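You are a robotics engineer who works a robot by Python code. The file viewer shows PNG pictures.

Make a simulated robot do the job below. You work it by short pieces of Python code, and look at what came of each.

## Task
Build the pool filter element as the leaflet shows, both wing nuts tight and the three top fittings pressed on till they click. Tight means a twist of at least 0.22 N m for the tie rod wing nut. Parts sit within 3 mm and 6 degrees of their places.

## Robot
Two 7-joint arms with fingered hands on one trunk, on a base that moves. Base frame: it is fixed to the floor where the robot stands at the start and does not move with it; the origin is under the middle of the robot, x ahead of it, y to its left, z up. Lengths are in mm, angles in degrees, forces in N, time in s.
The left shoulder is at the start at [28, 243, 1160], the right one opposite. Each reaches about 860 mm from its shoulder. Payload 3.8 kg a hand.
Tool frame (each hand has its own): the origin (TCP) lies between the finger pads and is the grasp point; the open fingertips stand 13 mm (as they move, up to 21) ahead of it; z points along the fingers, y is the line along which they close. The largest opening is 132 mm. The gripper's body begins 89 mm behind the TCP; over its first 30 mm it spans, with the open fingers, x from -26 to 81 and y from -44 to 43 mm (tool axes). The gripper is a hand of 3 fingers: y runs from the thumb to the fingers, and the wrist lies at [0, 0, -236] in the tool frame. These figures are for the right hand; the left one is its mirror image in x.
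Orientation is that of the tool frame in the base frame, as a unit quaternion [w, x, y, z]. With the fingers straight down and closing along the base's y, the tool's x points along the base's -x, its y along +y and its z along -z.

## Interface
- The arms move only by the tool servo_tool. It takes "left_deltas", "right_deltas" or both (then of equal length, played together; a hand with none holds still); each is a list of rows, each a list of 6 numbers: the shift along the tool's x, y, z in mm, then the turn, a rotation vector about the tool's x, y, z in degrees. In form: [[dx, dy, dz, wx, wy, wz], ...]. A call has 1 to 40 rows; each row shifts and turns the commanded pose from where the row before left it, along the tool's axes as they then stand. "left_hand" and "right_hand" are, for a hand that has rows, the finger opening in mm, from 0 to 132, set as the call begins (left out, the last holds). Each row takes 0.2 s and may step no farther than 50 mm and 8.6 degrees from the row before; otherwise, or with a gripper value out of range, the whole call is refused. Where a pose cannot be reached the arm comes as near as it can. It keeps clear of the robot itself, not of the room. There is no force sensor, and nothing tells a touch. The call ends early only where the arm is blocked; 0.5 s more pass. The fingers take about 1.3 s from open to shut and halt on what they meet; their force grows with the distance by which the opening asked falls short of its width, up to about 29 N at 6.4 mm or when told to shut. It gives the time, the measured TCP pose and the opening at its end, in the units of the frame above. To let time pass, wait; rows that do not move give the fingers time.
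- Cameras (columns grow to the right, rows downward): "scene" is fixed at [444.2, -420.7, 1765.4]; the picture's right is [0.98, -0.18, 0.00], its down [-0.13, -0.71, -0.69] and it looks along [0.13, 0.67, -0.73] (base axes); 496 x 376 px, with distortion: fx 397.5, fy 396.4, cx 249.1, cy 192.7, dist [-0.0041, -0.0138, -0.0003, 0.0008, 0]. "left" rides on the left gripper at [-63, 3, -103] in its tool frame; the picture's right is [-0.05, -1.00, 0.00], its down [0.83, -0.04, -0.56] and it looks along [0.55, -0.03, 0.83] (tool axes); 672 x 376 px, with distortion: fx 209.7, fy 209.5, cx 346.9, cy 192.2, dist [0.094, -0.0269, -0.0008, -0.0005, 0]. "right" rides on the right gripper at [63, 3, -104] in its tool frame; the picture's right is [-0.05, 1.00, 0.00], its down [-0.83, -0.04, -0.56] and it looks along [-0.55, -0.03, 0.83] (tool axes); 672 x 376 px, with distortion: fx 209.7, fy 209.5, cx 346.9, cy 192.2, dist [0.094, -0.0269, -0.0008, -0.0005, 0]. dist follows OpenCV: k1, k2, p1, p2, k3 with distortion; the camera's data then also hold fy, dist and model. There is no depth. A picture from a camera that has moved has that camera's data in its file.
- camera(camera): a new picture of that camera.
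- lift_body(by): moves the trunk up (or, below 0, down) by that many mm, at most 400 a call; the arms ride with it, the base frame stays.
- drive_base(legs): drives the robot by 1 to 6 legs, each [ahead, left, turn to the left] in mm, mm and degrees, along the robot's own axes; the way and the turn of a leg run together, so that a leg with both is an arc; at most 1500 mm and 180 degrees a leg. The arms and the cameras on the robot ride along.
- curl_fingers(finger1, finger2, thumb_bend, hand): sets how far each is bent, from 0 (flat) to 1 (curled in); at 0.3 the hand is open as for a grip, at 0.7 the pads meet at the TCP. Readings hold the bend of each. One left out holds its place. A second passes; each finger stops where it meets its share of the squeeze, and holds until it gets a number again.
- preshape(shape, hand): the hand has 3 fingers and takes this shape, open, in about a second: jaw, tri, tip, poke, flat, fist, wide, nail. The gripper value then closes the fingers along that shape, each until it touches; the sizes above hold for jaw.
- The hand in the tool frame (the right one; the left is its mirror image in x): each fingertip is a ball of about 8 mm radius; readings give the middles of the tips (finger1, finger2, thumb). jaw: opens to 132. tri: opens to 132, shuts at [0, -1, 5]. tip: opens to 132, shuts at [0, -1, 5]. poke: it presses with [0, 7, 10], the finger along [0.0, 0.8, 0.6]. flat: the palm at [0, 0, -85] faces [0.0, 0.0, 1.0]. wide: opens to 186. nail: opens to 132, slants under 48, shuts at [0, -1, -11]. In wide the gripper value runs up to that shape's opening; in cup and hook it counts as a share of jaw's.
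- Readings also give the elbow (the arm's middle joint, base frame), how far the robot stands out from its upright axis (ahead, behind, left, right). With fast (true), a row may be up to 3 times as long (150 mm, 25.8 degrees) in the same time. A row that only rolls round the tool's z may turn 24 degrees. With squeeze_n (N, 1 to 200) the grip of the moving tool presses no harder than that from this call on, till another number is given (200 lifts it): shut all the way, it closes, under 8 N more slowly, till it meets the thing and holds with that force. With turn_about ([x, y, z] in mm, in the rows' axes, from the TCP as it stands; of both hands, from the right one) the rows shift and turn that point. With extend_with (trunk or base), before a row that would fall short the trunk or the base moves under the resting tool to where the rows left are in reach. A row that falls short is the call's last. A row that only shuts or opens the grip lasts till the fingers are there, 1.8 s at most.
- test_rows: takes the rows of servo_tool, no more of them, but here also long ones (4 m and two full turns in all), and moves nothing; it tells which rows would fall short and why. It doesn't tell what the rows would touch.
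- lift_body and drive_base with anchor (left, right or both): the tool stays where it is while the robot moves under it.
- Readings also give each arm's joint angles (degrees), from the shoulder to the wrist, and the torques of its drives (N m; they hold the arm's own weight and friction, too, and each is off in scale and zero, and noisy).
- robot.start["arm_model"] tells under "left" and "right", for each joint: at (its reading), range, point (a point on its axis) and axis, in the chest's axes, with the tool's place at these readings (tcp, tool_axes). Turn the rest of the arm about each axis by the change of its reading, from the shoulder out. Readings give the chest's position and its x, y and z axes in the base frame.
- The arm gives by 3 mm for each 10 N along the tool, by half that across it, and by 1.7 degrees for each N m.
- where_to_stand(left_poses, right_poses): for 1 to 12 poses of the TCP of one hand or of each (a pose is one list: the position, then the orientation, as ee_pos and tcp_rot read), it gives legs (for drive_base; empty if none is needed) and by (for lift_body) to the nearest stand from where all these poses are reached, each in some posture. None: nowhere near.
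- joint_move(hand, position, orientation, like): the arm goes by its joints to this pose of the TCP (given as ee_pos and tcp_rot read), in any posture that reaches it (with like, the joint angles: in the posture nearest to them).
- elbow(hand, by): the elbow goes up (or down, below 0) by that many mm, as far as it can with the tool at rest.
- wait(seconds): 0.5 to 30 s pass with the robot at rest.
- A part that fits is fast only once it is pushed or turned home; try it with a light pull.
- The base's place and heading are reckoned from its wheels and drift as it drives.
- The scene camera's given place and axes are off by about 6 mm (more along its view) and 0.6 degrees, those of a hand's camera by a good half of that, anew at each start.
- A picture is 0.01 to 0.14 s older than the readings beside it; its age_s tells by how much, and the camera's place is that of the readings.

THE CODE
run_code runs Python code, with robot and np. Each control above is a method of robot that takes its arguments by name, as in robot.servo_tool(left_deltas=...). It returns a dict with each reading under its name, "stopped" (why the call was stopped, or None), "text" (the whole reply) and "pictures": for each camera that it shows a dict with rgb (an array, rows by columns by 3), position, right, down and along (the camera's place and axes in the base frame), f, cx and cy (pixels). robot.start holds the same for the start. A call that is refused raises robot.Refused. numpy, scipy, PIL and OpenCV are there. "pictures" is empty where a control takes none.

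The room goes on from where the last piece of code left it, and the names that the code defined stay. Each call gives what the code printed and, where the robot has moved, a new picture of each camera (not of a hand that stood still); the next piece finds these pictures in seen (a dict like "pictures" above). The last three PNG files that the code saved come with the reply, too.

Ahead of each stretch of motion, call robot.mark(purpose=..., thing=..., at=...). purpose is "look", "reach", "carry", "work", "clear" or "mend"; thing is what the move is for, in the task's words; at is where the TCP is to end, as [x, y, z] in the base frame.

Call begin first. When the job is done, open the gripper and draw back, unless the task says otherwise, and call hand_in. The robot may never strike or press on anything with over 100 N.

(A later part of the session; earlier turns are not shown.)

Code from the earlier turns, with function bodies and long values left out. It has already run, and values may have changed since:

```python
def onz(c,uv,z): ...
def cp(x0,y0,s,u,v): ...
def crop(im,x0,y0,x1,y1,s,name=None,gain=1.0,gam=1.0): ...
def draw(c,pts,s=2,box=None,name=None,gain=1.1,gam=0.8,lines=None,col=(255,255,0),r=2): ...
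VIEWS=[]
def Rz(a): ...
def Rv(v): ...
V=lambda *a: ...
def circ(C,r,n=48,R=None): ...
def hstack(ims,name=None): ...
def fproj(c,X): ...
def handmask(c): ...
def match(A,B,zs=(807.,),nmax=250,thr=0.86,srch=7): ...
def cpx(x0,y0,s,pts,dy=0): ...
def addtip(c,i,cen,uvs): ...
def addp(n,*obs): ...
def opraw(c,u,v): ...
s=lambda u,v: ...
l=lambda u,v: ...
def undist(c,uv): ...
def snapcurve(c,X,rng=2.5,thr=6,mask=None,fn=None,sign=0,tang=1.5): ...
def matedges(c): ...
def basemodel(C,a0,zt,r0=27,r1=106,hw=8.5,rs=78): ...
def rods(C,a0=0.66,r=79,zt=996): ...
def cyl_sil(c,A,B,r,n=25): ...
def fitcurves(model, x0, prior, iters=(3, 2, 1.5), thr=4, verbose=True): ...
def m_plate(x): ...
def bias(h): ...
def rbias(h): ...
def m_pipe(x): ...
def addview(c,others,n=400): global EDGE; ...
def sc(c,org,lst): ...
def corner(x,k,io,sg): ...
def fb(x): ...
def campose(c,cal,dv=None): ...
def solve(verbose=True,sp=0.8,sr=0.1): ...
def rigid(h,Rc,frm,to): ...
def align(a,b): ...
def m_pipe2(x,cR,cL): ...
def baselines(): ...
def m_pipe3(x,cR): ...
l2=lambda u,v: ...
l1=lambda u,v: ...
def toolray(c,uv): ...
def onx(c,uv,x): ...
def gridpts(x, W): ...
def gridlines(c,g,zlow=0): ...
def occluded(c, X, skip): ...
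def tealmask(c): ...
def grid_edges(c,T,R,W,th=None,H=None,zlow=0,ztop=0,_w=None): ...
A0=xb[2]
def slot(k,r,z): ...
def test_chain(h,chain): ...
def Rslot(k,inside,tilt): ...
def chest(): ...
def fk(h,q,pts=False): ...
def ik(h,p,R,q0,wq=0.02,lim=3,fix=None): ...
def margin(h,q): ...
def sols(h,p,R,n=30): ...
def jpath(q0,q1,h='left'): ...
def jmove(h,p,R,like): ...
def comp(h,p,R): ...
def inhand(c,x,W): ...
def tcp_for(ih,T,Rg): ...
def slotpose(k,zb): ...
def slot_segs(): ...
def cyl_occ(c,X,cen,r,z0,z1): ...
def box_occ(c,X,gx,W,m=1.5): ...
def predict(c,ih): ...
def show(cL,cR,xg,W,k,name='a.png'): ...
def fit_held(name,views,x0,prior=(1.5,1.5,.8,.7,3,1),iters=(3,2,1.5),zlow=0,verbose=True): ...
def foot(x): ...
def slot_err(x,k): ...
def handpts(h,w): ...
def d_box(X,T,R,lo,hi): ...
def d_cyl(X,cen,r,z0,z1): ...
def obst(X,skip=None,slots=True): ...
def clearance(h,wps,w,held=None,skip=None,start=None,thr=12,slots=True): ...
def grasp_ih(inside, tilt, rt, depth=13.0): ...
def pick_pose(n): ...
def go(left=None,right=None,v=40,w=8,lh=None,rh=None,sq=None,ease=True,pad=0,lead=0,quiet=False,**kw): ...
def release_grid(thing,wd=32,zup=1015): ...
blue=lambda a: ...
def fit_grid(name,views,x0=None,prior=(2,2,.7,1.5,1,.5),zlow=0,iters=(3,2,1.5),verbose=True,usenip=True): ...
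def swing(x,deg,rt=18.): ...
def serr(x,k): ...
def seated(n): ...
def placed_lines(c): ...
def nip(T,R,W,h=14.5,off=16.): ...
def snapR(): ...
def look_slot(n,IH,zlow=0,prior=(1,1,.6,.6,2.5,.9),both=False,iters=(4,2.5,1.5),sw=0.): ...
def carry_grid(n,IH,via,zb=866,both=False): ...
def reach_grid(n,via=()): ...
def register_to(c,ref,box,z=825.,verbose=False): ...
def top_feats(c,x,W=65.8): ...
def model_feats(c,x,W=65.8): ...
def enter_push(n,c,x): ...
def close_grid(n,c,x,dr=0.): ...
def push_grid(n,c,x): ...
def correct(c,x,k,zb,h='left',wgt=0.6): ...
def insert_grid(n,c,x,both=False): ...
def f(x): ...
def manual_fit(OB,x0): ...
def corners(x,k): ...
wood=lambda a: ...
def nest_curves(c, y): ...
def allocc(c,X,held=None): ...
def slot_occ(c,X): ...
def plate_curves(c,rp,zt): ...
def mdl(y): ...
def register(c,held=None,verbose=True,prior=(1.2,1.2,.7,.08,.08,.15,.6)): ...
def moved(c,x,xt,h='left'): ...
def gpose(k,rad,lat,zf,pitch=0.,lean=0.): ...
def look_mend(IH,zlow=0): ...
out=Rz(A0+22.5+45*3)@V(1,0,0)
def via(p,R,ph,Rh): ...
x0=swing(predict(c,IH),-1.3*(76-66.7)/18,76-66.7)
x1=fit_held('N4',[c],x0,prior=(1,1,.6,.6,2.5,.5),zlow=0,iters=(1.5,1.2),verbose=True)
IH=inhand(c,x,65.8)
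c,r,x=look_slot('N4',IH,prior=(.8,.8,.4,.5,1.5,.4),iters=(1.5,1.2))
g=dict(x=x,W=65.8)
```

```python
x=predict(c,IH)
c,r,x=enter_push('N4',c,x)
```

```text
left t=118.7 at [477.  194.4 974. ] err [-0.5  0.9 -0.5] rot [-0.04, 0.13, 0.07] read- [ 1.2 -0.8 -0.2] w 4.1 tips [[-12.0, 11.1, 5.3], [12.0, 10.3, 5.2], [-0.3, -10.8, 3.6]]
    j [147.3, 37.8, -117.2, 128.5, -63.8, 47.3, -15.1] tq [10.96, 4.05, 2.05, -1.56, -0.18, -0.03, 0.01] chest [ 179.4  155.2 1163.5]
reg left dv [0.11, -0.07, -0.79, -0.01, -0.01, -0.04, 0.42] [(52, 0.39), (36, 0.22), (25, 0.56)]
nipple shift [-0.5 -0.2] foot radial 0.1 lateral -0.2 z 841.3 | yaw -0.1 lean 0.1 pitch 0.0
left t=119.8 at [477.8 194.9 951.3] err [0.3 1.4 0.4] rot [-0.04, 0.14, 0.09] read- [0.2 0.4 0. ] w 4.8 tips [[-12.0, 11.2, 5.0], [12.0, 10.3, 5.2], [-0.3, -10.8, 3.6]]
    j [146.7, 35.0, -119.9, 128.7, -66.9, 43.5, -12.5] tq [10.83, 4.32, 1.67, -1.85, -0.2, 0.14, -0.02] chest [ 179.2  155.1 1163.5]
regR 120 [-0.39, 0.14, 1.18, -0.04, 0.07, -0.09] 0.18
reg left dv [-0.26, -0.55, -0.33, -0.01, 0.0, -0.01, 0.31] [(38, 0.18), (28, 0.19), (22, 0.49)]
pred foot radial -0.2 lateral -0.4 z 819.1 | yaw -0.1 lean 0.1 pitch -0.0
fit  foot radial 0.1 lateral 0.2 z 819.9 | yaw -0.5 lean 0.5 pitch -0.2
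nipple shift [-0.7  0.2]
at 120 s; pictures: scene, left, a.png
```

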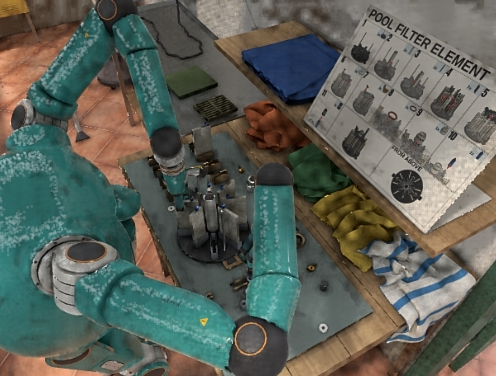

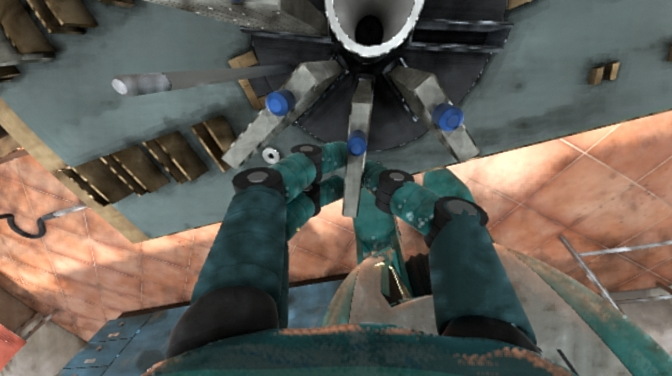

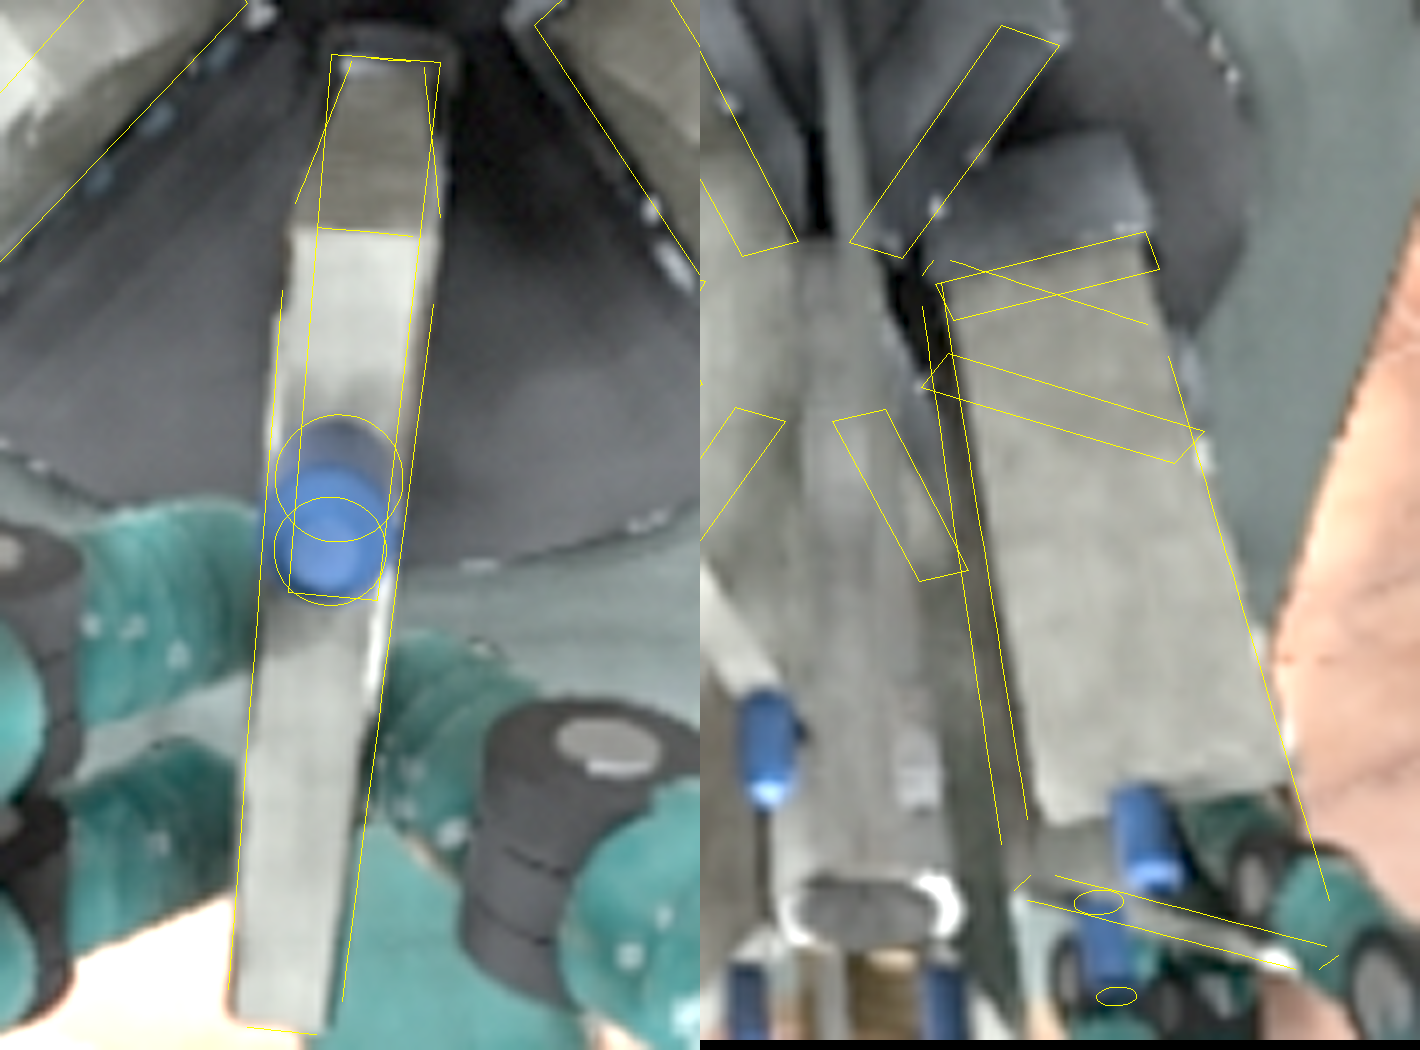

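```python
seated('N4')
release_grid('grid',32,1025)
(p,R),ih=pick_pose('F3');print(p,R)
cg,xg=reach_grid('F3',via=[(V(520,330,1035),R,40)])
```

```text
left t=122.5 at [ 478.6  195.1 1024.6] err [ 1.2  1.6 -0.4] rot [-0.05, 0.18, -0.04] read- [-1.1 -0.5  0.4] w 31.9 tips [[-11.9, 23.6, 5.1], [11.7, 23.7, 4.9], [0.9, -25.4, 3.9]]
    j [151.0, 43.2, -113.5, 126.9, -55.7, 54.4, -21.7] tq [11.4, 4.48, 2.9, -2.55, -0.09, 0.17, 0.03] chest [ 177.   156.7 1164.3]
[641.  488.7 939.7] [[-1.  -0.   0.2]
 [-0.   1.   0.1]
 [-0.2  0.1 -1. ]]
clear: {}
left t=125.0 at [640.4 486.6 939.9] err [-1.1 -0.7  0.3] rot [0.1, 0.07, 0.21] read- [-1.1 -1.  -0.3] w 31.9 tips [[-11.9, 23.6, 5.1], [11.7, 23.7, 4.9], [0.9, -25.4, 3.9]]
    j [122.4, 83.2, -121.8, 115.9, -90.1, 57.8, -35.4] tq [11.17, 0.8, 4.85, -1.14, -0.26, -0.11, 0.03] chest [ 177.7  155.  1166.2]
[659.99, 487.94, 949.21, 180.62, -0.0, -0.01] +- [0.12, 0.1, 0.27, 0.24, 0.4, 0.3] [(0, 2, 0.07, 0.07), (1, 6, 0.05, 0.21), (2, 11, -0.06, 0.2), (3, 8, -0.03, 0.12)]
grid in hand [-21.1   1.4  -4.9] wanted [-20.8  -0.6  -5.4]
at 125 s; pictures: scene, left, b.png
```

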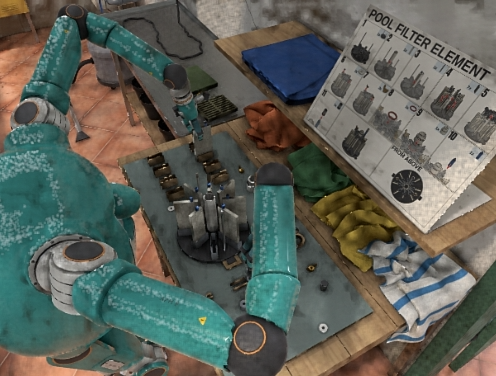

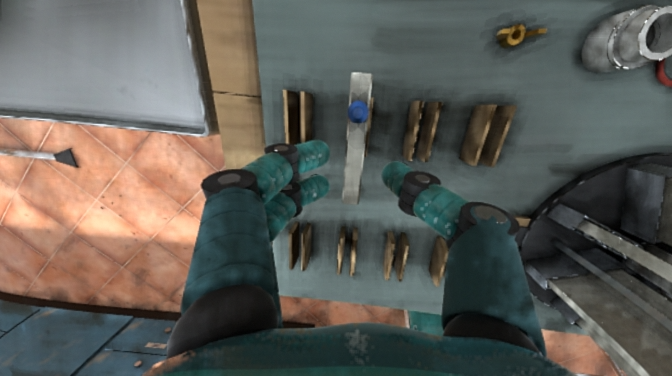

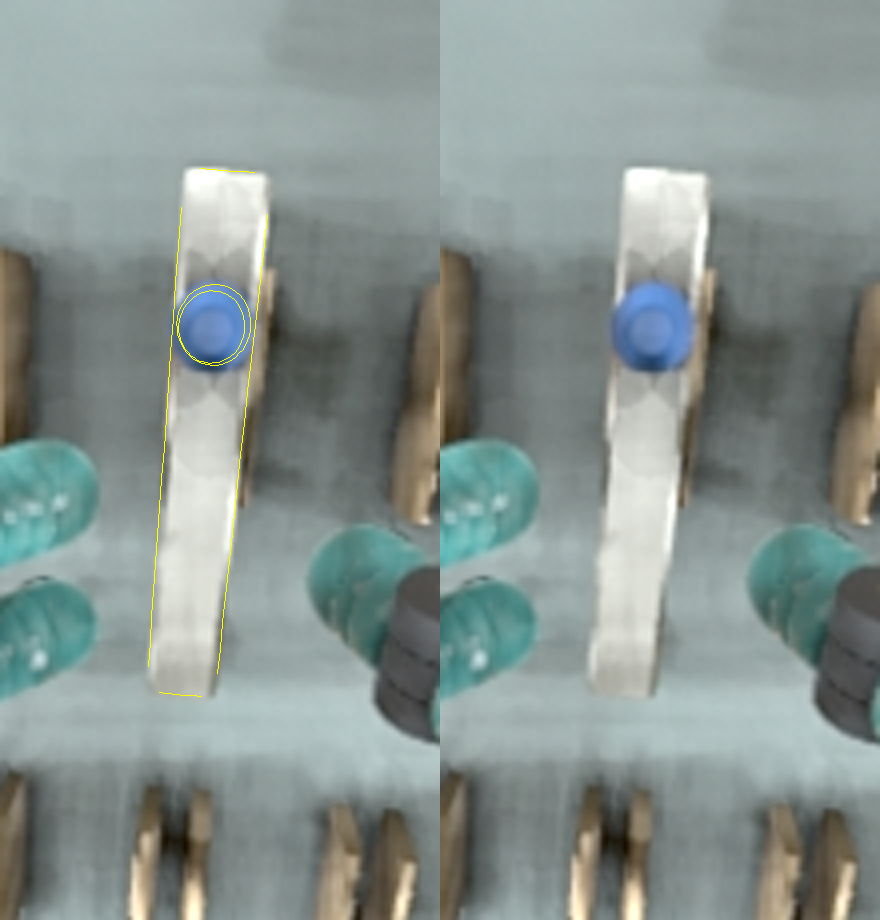

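```python
VIEWS['L_F3']=cg
cg2,IH=close_grid('F3',cg,xg,0.)
def via(p,R,ph,Rh):
    return [(V(p[0],p[1],1003),R,14),(V(p[0]-25,p[1]-85,1138),R,45),(V(ph[0],ph[1],1138),Rh,35)]
c,r,x=carry_grid('F3',IH,via,both=True)
```

```text
Traceback (most recent call last):
  File "code89", line 1, in <module>
    VIEWS['L_F3']=cg
    ~~~~~^^^^^^^^
TypeError: list indices must be integers or slices, not str
at 125 s; pictures: none, as the robot has not moved
```

```python
KEEP={'L_F3':cg}
cg2,IH=close_grid('F3',cg,xg,0.)
def via(p,R,ph,Rh):
    return [(V(p[0],p[1],1003),R,14),(V(p[0]-25,p[1]-85,1138),R,45),(V(ph[0],ph[1],1138),Rh,35)]
c,r,x=carry_grid('F3',IH,via,both=True)
```

```text
w 4.9 in hand [-20.6   0.1  -4.4] [ 0.1 -0.1  0.2]
clear: {'hand-rodR': 7.5, 'load-rodL': 11.5, 'load-slots': 12.8}
left t=130.6 at [514.4  86.5 996.1] err [-0.9  2.  -0.1] rot [0.11, -0.05, 0.16] read- [-0.8 -1.6 -0.6] w 5.9 tips [[-12.3, 10.7, 4.9], [12.5, 11.3, 4.3], [0.5, -9.1, 3.4]]
    j [145.1, 16.3, -111.4, 94.7, -45.7, 66.6, 61.6] tq [13.05, 8.8, 2.66, -2.93, -0.05, 0.24, -0.03] chest [ 178.8  155.5 1166. ]
regR 120 [-0.54, 0.18, 1.15, -0.03, 0.03, -0.08] 0.17
reg left dv [-0.61, -0.89, 0.09, -0.01, 0.0, 0.06, -0.02] [(9, 0.53), (19, 0.17), (15, 0.53)]
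pred foot radial 3.5 lateral -1.7 z 864.4 | yaw 0.2 lean 0.0 pitch -1.2
[520.49, 103.73, 1005.93, -111.66, 0.09, -1.06] +- [0.13, 0.13, 0.29, 0.32, 0.17, 0.24] [(0, 6, 0.25, 0.25), (1, 6, -0.1, 0.4), (2, 8, -0.03, 0.21), (3, 6, 0.02, 0.14), (4, 18, 0.0, 0.12), (5, 3, -0.83, 0.83), (6, 6, -0.16, 0.16), (9, 16, 0.04, 0.12)]
fit  foot radial 3.3 lateral -2.0 z 866.0 | yaw 0.1 lean 0.1 pitch -1.1
at 131 s; pictures: scene, left, a.png
```

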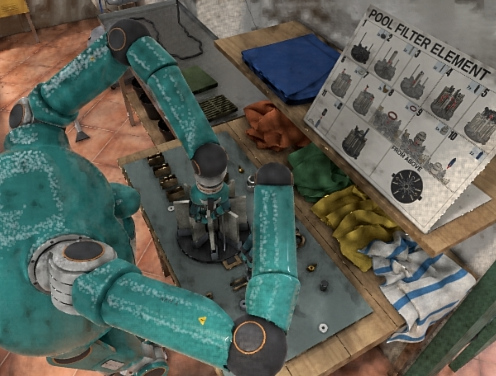

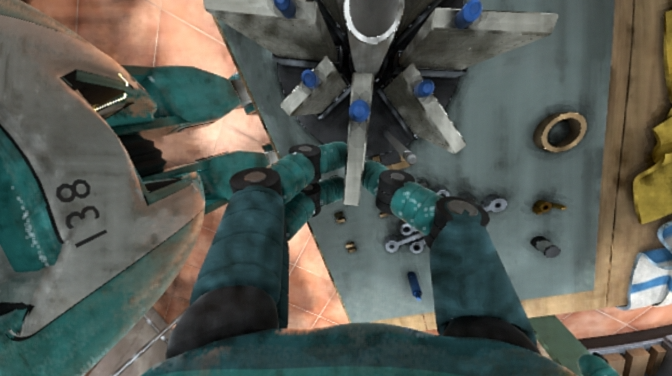

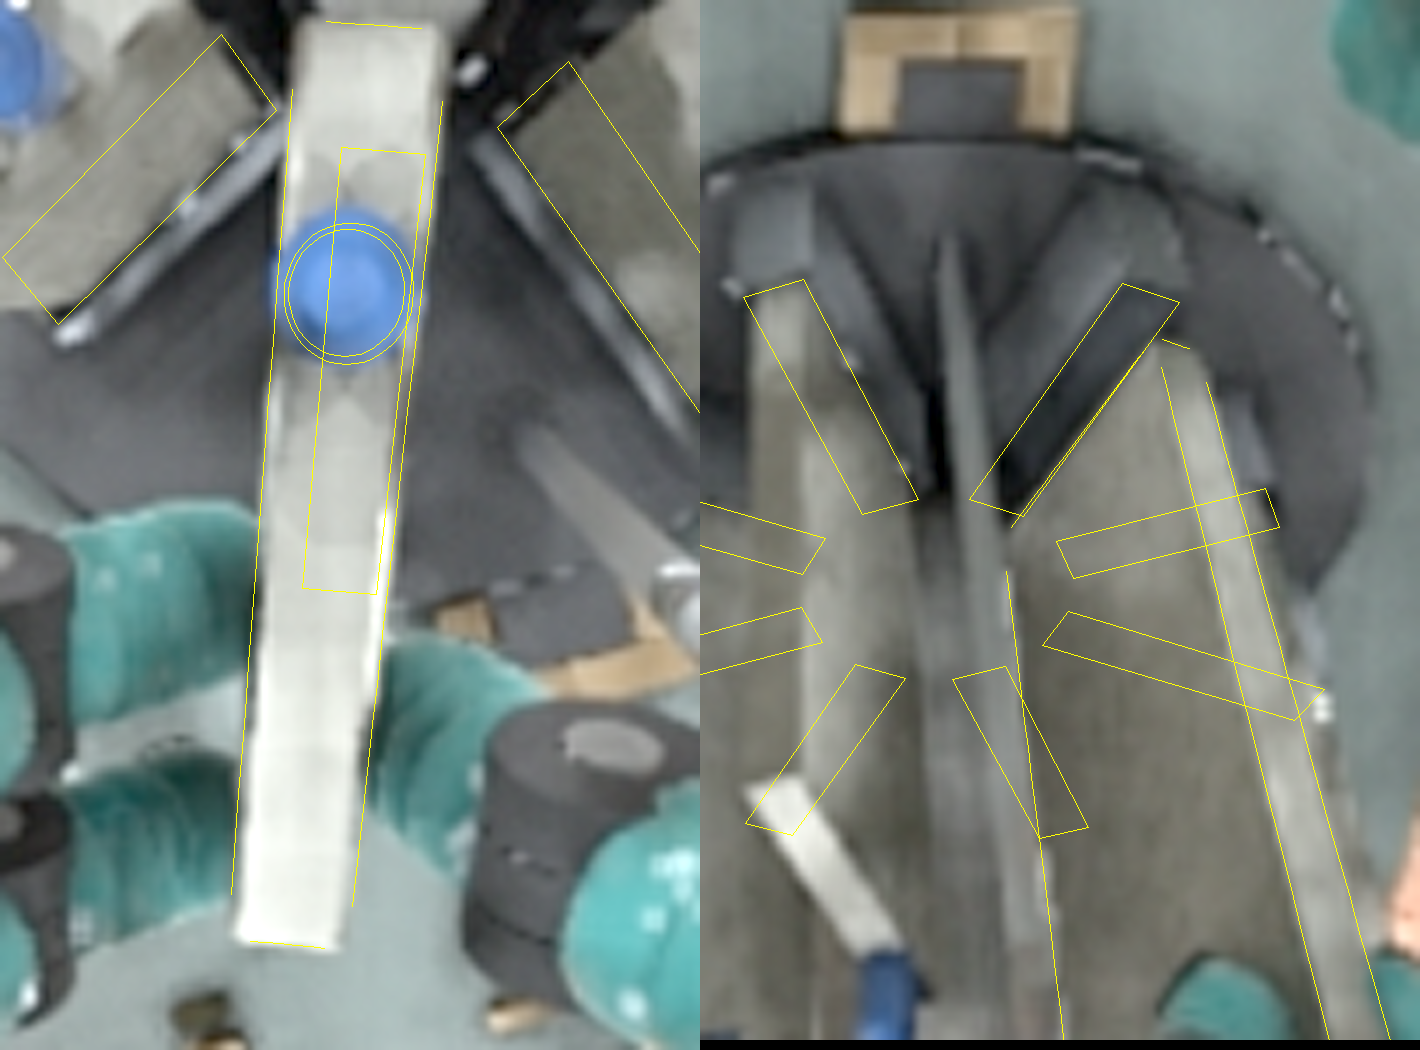

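```python
KEEP['L_slot5']=c
IH=inhand(c,x,65.8)
go(left=[correct(c,x,5,856.5)],v=8,w=2)
c,r,x=look_slot('F3',IH,prior=(.8,.8,.4,.5,1.5,.5),both=True,iters=(2,1.5))
g=dict(x=x,W=65.8);u=fproj(r,slot(5,70,851));b=(int(u[0])-26,int(u[1])-30,int(u[0])+26,int(u[1])+26)
hstack([draw(r,None,14,b,None,1.8,.65,lines=gridlines(r,g)+baselines()[5:6]),crop(r['rgb'],*b,14,None,1.8,.65)],'a.png')
```

```text
left t=131.6 at [518.5  85.9 985.5] err [ 1.3  1.1 -0.3] rot [-0.22, -0.22, 0.17] read- [-1.5 -0.  -0.2] w 5.9 tips [[-12.3, 10.7, 4.9], [12.5, 11.3, 4.3], [0.5, -9.1, 3.4]]
    j [144.3, 14.8, -112.2, 94.0, -46.5, 66.1, 62.1] tq [12.5, 7.94, 2.62, -3.39, -0.01, 0.31, -0.02] chest [ 178.8  155.6 1166. ]
regR 120 [-0.48, 0.28, 1.39, -0.05, 0.06, -0.05] 0.16
reg left dv [0.58, -0.2, 0.13, -0.01, -0.01, -0.0, 0.34] [(15, 0.24), (4, 0.39), (17, 0.69)]
pred foot radial -0.5 lateral 3.3 z 855.6 | yaw -0.0 lean 0.3 pitch -0.2
[525.39, 103.44, 995.35, -112.15, -0.65, -0.76] +- [0.16, 0.15, 0.24, 0.36, 0.18, 0.22] [(0, 6, -0.26, 0.26), (1, 5, 0.62, 0.62), (2, 6, -0.13, 0.13), (3, 4, 0.1, 0.1), (4, 16, 0.46, 0.47), (5, 4, -0.36, 0.4), (6, 6, 0.09, 0.09), (9, 13, -0.06, 0.06)]
fit  foot radial 1.0 lateral 0.8 z 855.4 | yaw -0.4 lean -0.6 pitch -0.8
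at 132 s; pictures: scene, left, a.png
```

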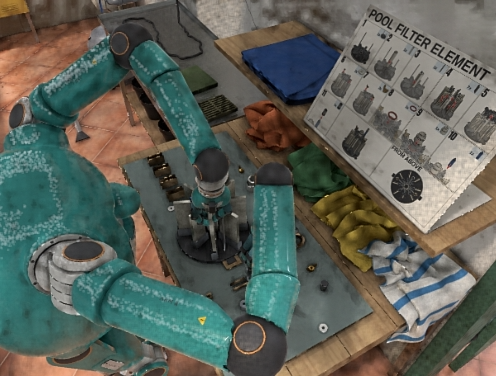

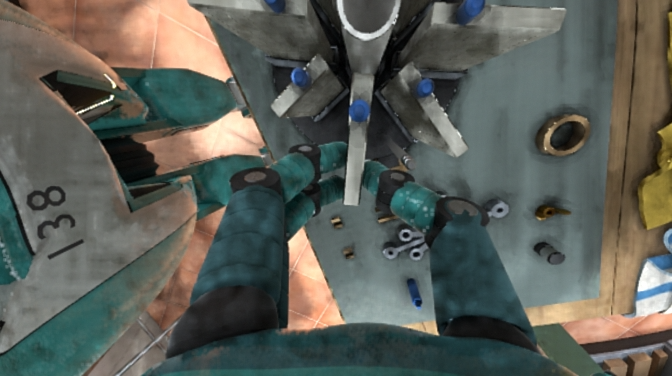

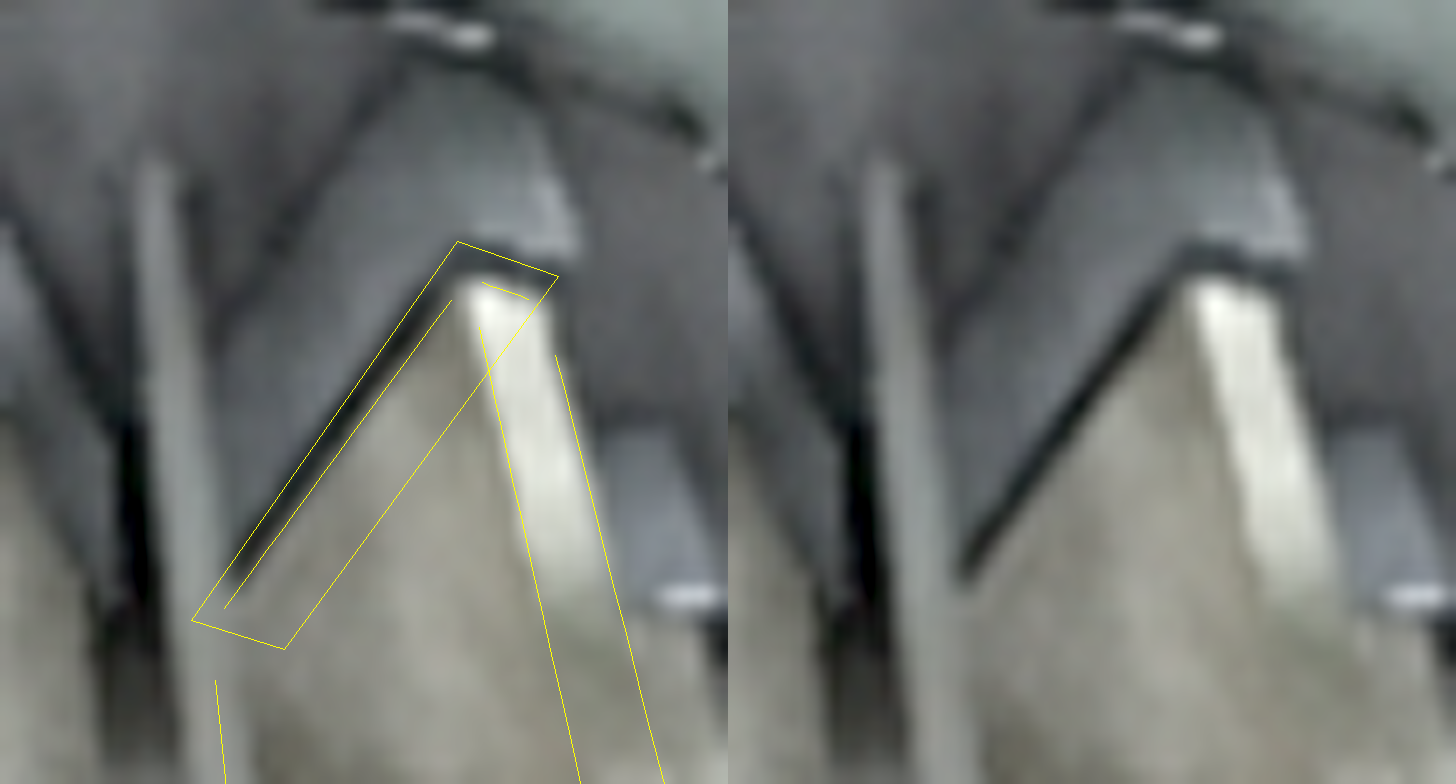

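```python
x[:2]+=(Rz(A0+22.5+45*5)@V(.4,0,0))[:2]
c,r,x=enter_push('F3',c,x)
```

```text
left t=132.7 at [516.9  86.3 972.5] err [0.4 0.9 0.2] rot [-0.04, -0.18, 0.17] read- [-1.8 -0.1 -1.9] w 5.9 tips [[-12.3, 10.7, 4.9], [12.5, 11.3, 4.3], [0.5, -9.1, 3.4]]
    j [144.1, 13.3, -113.1, 94.5, -47.5, 64.5, 64.0] tq [12.22, 8.44, 2.58, -3.69, -0.08, 0.34, 0.03] chest [ 178.9  155.5 1165.9]
reg left dv [-1.77, 0.45, -0.07, 0.0, 0.02, 0.06, -0.17] [(10, 0.29), (5, 0.06), (12, 0.57)]
nipple shift [0.3 0.1] foot radial -0.1 lateral -2.2 z 842.5 | yaw 0.1 lean -0.1 pitch 0.2
left t=133.8 at [516.4  86.4 948.3] err [-0.1  1.1  0.6] rot [-0.14, -0.19, 0.2] read- [-0.1 -1.6  0. ] w 5.9 tips [[-12.3, 10.7, 4.9], [12.5, 11.3, 4.3], [0.5, -9.1, 3.4]]
    j [142.1, 11.4, -114.5, 94.2, -49.0, 62.2, 65.1] tq [10.51, 6.77, 1.63, -2.34, -0.09, -0.06, 0.01] chest [ 178.5  155.6 1166.1]
regR 120 [-0.53, 0.38, 1.07, -0.08, 0.01, -0.1] 0.14
reg left dv [-0.46, -0.35, -0.11, -0.0, 0.0, 0.02, -0.33] [(16, 0.2), (4, 0.24), (9, 0.72)]
pred foot radial 0.4 lateral -1.0 z 818.2 | yaw 0.1 lean -0.1 pitch 0.1
fit  foot radial -0.4 lateral -1.2 z 818.8 | yaw -0.4 lean -0.1 pitch 0.0
nipple shift [1.4 0.1]
at 134 s; pictures: scene, left, a.png
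```

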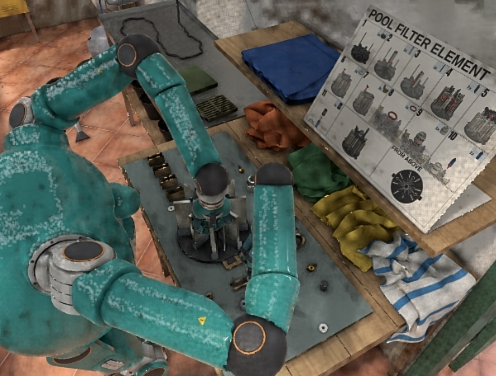

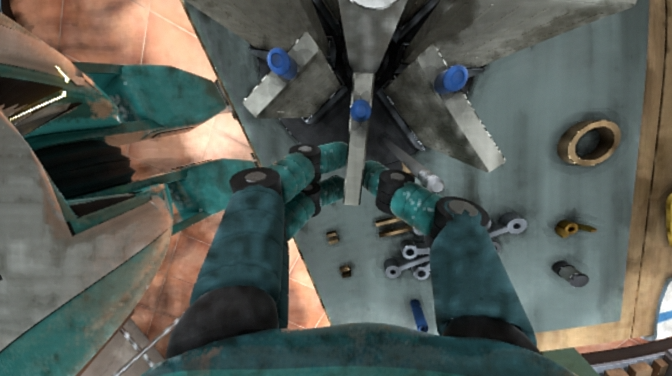

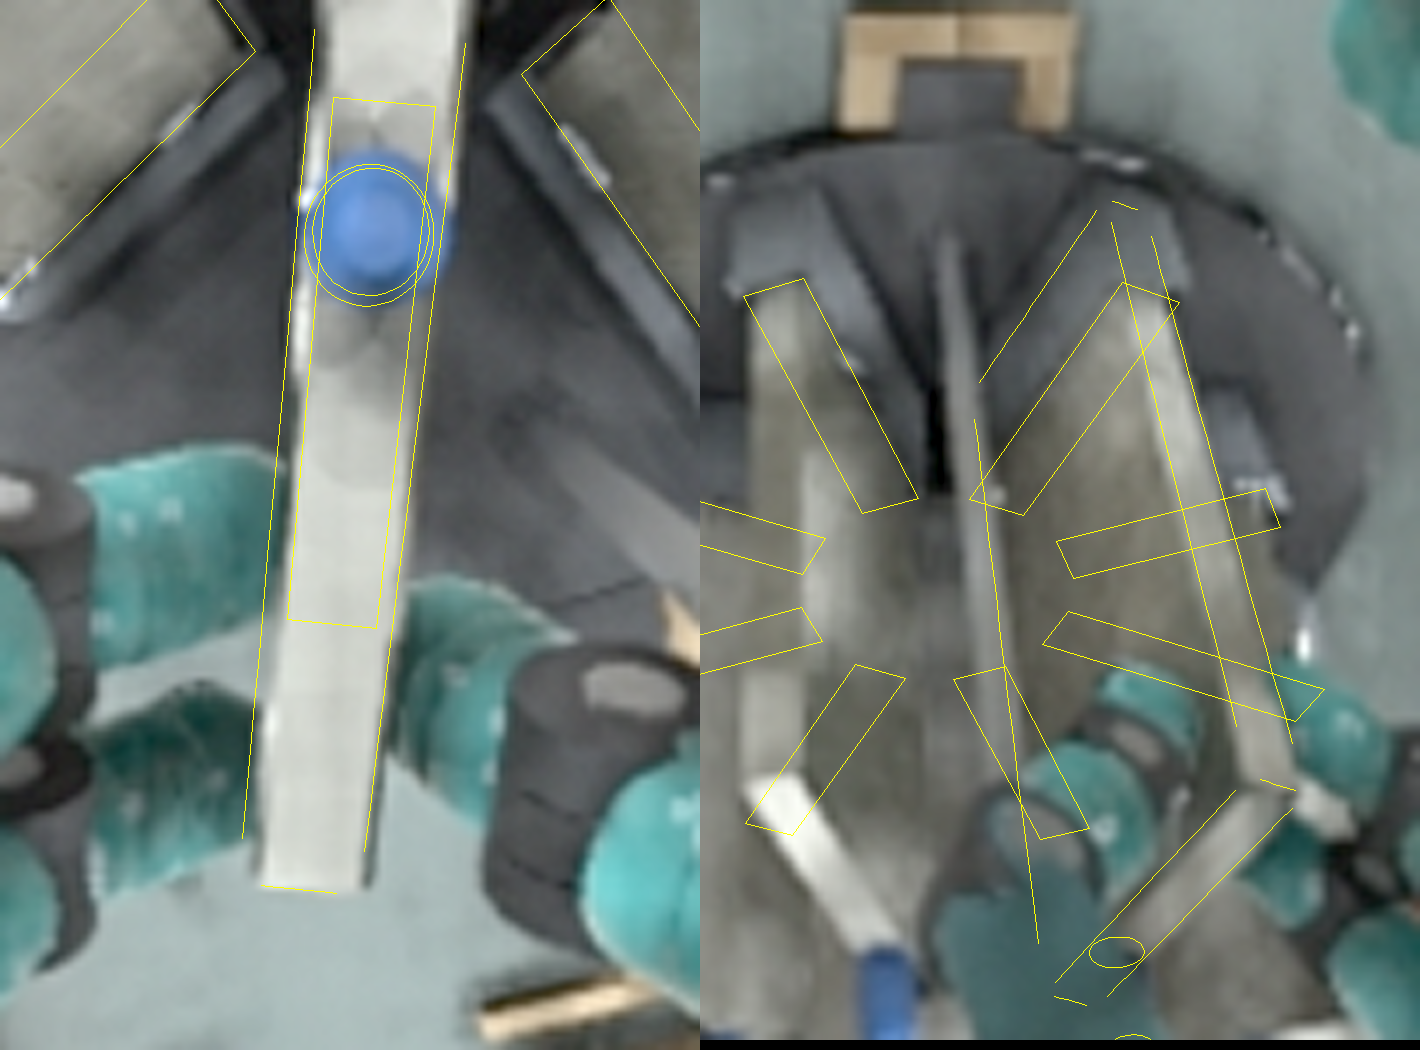

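```python
seated('F3');KEEP['L_slot5b']=c
r=snapR();KEEP['R_park']=r
crop(r['rgb'],0,0,672,376,2,'a.png',1.3,.75)
u=fproj(r,V(597,-77,825));print(u)
b=(int(u[0])-75,max(0,int(u[1])-60),int(u[0])+75,int(u[1])+85)
crop(r['rgb'],*b,8,'b.png',1.4,.7);print(b)
print([(v.get('name'),v.get('tag')) for v in VIEWS])
```

```text
regR 120 [-0.53, 0.38, 1.09, -0.07, 0.01, -0.1] 0.15
[339.2 125.6]
(264, 65, 414, 210)
[('right', ''), ('left', ''), ('scene', ''), ('right', ''), ('left', ''), ('scene', ''), ('right', None), ('left', None), ('scene', None), ('right', ''), ('right', ''), ('right', ''), ('left', ''), ('scene', ''), ('right', ''), ('left', ''), ('right', ''), ('right', ''), ('left', ''), ('scene', ''), ('left', ''), ('left', ''), ('left', ''), ('left', ''), ('right', ''), ('scene', ''), ('left', ''), ('right', ''), ('left', ''), ('right', ''), ('left', ''), ('left', ''), ('left', ''), ('right', ''), ('scene', ''), ('left', ''), ('right', ''), ('left', ''), ('right', ''), ('left', ''), ('right', ''), ('scene', ''), ('left', ''), ('left', ''), ('left', ''), ('right', ''), ('left', ''), ('right', ''), ('scene', ''), ('right', ''), ('left', ''), ('right', ''), ('left', ''), ('left', ''), ('right', ''), ('right', ''), ('left', ''), ('left', ''), ('left', ''), ('right', ''), ('left', ''), ('right', ''), ('left', ''), ('right', ''), ('left', ''), ('left', ''), ('left', ''), ('right', ''), ('left', ''), ('right', ''), ('left', ''), ('right', ''), ('left', ''), ('left', ''), ('left', ''), ('right', ''), ('left', ''), ('right', ''), ('left', ''), ('right', ''), ('left', ''), ('right', ''), ('scene', ''), ('left', ''), ('right', ''), ('left', ''), ('right', ''), ('left', ''), ('right', ''), ('left', ''), ('right', ''), ('left', ''), ('right', ''), ('left', ''), ('left', ''), ('right',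 ''), ('left', ''), ('right', ''), ('left', ''), ('left', ''), ('right', ''), ('left', ''), ('left', ''), ('left', ''), ('right', ''), ('left', ''), ('right', ''), ('left', ''), ('left', ''), ('right', ''), ('right', '')]
at 134 s; pictures: a.png, b.png
```

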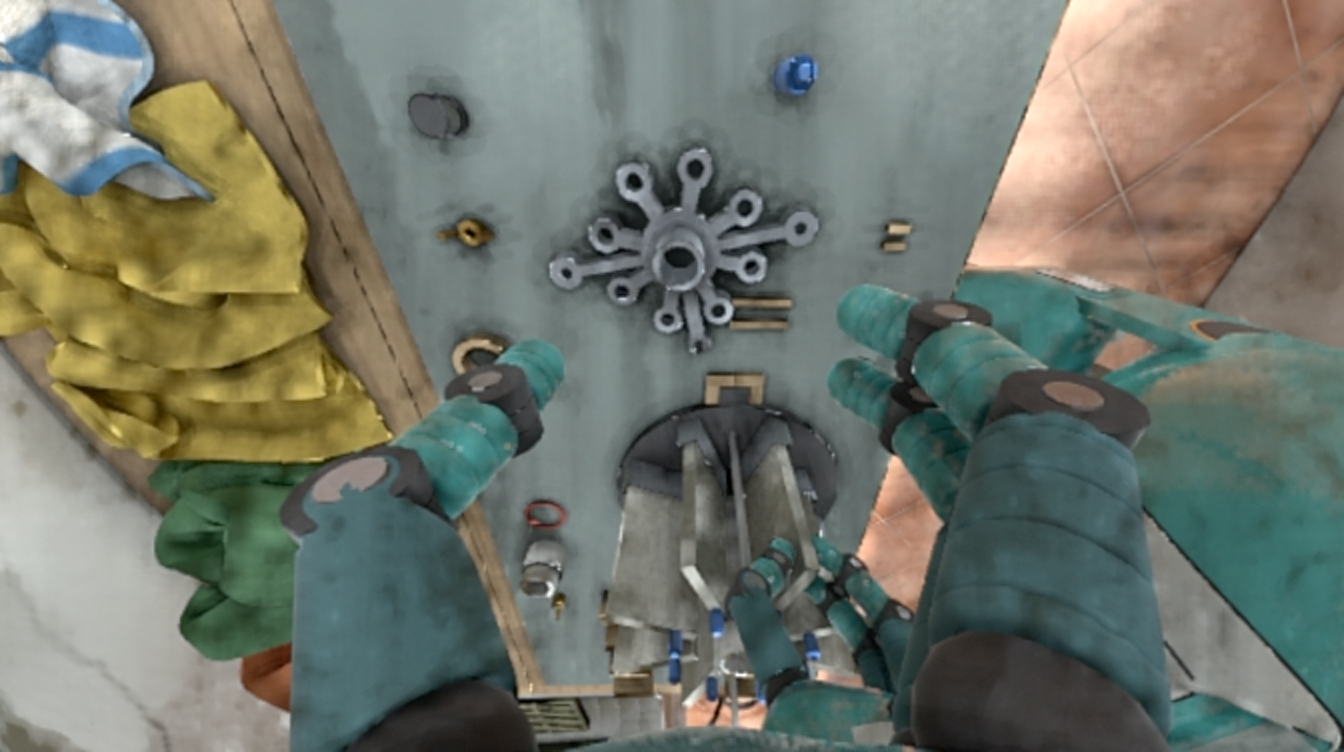

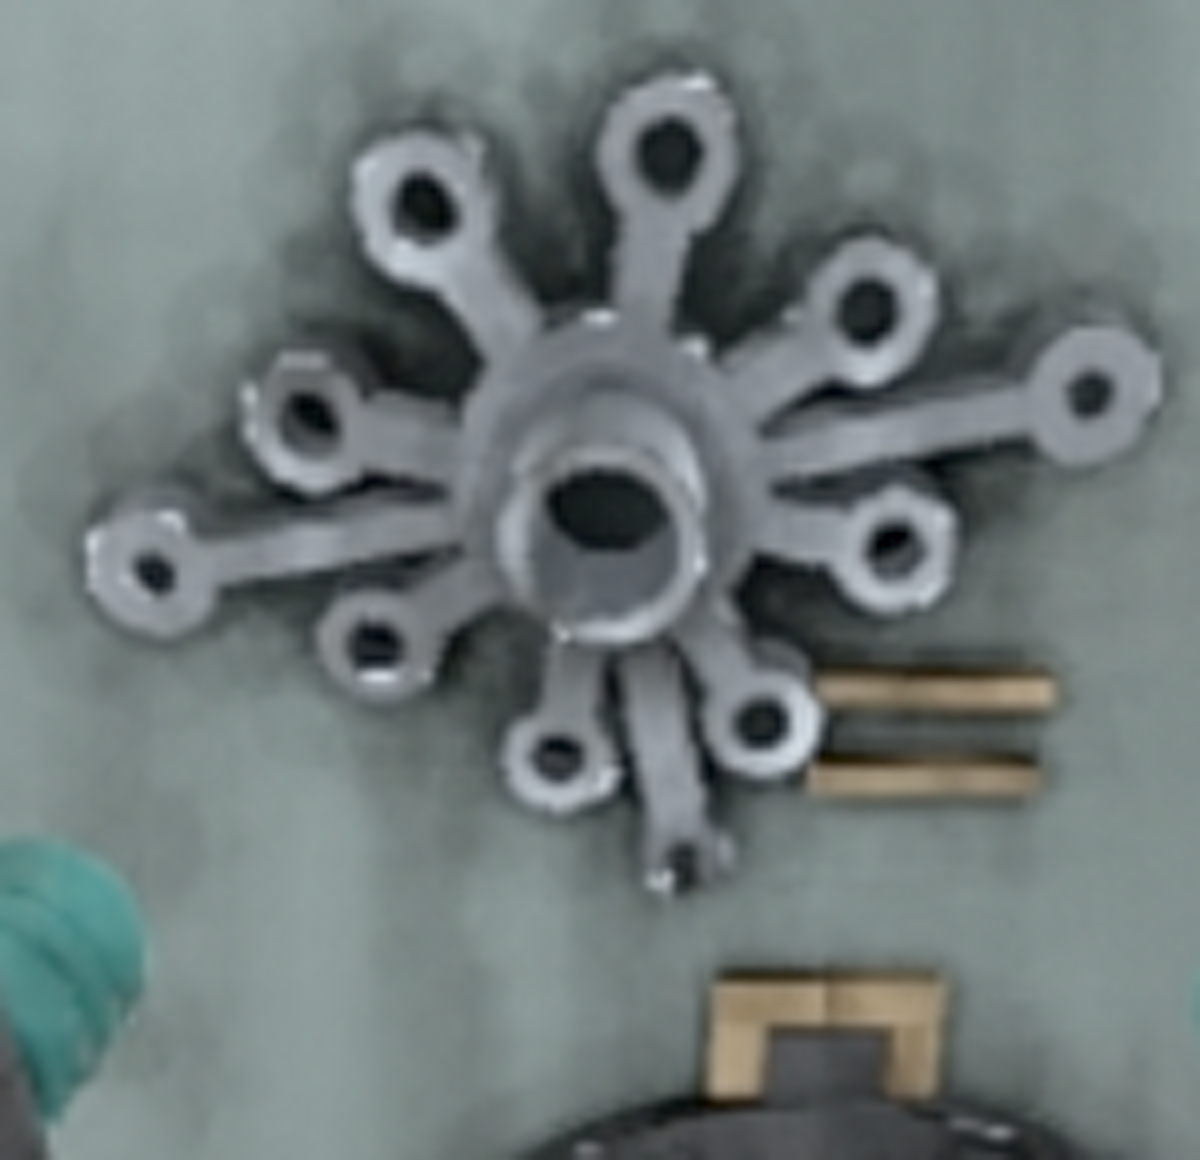

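```python
r=KEEP['R_park']
soc=[(668,160),(421,210),(305,425),(376,645),(558,759),(763,726),(895,551),(871,312)];rr=[(1095,396),(152,577)]
for z in (822,825,828):
    P=np.array([onz(r,cp(264,65,8,*u),z) for u in soc]);Q=np.array([onz(r,cp(264,65,8,*u),z) for u in rr]);m=P.mean(0)
    print(z,m,np.round(np.linalg.norm(P-m,axis=1),1),np.round(np.degrees(np.arctan2(*(P-m)[:,[1,0]].T)),1),Q.mean(0),np.linalg.norm(Q[0]-Q[1])/2,np.degrees(np.arctan2(*(Q[1]-Q[0])[[1,0]])))
for z in (850,853,855,858): print(z,onz(r,cp(264,65,8,600,543),z))
# views that see the manifold
L=[]
for i,v in enumerate(VIEWS):
    if v['name']=='scene': continue
    u=fproj(v,V(597,-77,825));d=np.linalg.norm(v['position']-V(597,-77,825))
    if 30<u[0]<640 and 30<u[1]<320 and (V(597,-77,825)-v['position'])@v['along']>0: L.append((i,v['name'],np.round(v['position']).tolist(),np.round(u).tolist(),round(d)))
seenp=set()
for l in L:
    k=(l[1],tuple(np.round(np.array(l[2])/15)))
    if k not in seenp: seenp.add(k);print(l)
```

```text
822 [596.6 -75.7 822. ] [50.5 50.9 51.4 50.6 50.7 51.3 51.1 51.4] [-100.3  -54.9  -10.2   34.4   79.6  124.7  169.8 -145.4] [596.3 -75.4 822. ] 82.02227255357889 12.20621115143973
825 [596.5 -76.6 825. ] [50.  50.4 50.9 50.1 50.2 50.8 50.6 50.8] [-100.3  -54.9  -10.2   34.4   79.6  124.7  169.8 -145.4] [596.2 -76.3 825. ] 81.18103372104957 12.206211151439728
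828 [596.4 -77.4 828. ] [49.4 49.9 50.4 49.5 49.7 50.2 50.  50.3] [-100.3  -54.9  -10.2   34.4   79.6  124.7  169.8 -145.4] [596.1 -77.2 828. ] 80.3397948885202 12.20621115143973
850 [597.  -75.7 850. ]
853 [596.9 -76.7 853. ]
855 [596.8 -77.3 855. ]
858 [596.7 -78.3 858. ]
(0, 'right', [484.0, 179.0, 1220.0], [210.0, 130.0], 484)
(4, 'left', [568.0, 582.0, 1183.0], [364.0, 303.0], 751)
(6, 'right', [303.0, -71.0, 1220.0], [390.0, 197.0], 492)
(11, 'right', [459.0, 165.0, 1078.0], [156.0, 124.0], 376)
(14, 'right', [463.0, 163.0, 1062.0], [144.0, 139.0], 364)
(16, 'right', [460.0, 166.0, 1036.0], [130.0, 153.0], 349)
(17, 'right', [588.0, -161.0, 1114.0], [339.0, 126.0], 301)
(23, 'left', [544.0, 177.0, 1115.0], [549.0, 104.0], 389)
(26, 'left', [551.0, 170.0, 1100.0], [575.0, 112.0], 372)
(28, 'left', [549.0, 168.0, 1060.0], [612.0, 122.0], 343)
(32, 'left', [480.0, 320.0, 1090.0], [328.0, 233.0], 491)
(35, 'left', [478.0, 324.0, 1078.0], [327.0, 233.0], 489)
(37, 'left', [478.0, 325.0, 1040.0], [325.0, 248.0], 472)
(39, 'left', [478.0, 325.0, 1109.0], [329.0, 222.0], 506)
(58, 'left', [674.0, 222.0, 1108.0], [514.0, 205.0], 419)
(60, 'left', [675.0, 220.0, 1096.0], [516.0, 211.0], 409)
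(62, 'left', [674.0, 222.0, 1060.0], [533.0, 229.0], 388)
(66, 'left', [677.0, 116.0, 1108.0], [572.0, 62.0], 352)
(68, 'left', [675.0, 116.0, 1095.0], [581.0, 62.0], 340)
(70, 'left', [674.0, 113.0, 1061.0], [609.0, 64.0], 312)
(103, 'left', [528.0, 121.0, 1117.0], [441.0, 227.0], 359)
(107, 'left', [526.0, 119.0, 1094.0], [443.0, 240.0], 340)
(108, 'left', [527.0, 119.0, 1070.0], [450.0, 250.0], 321)
at 134 s; pictures: none, as the robot has not moved
```

```python
def man_model(x,dims):
    # x: cx,cy,z(bottom),yaw,tiltx,tilty ; dims: zs (socket top), zr (rod ring top), rs, rr, ro_s, ro_r, zsp, rsp
    R=Rv(V(x[4],x[5],0))@Rz(x[3]);o=V(*x[:3]);zs,zr,rs,rr,ros,ror,zsp,rsp=dims[:8]
    out={}
    for k in range(8): out['s%d'%k]=circ(o+R@(Rz(22.5+45*k)@V(rs,0,zs)),ros,25,R)
    for k,a in enumerate((90,-90)): out['r%d'%k]=circ(o+R@(Rz(a)@V(rr,0,zr)),ror,25,R)
    out['sp']=circ(o+R@V(0,0,zsp),rsp,37,R)
    return out
xm=np.array([596.5,-76.5,809,102.2,0,0]);dm=np.array([16,16,50.3,80.5,11.3,11.6,45,16.])
ims=[]
for i in (11,16,70,28):
    v=VIEWS[i];u=fproj(v,V(597,-77,830));b=(int(u[0])-62,max(0,int(u[1])-62),min(672,int(u[0])+62),max(0,int(u[1])-62)+124)
    ims.append(draw(v,None,5.6 if 0 else 6,b,None,1.5,.7,lines=list(man_model(xm,dm).values())))
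hstack(ims[:2],'a.png');hstack(ims[2:],'b.png')
```

```text
at 134 s; pictures: a.png, b.png
```

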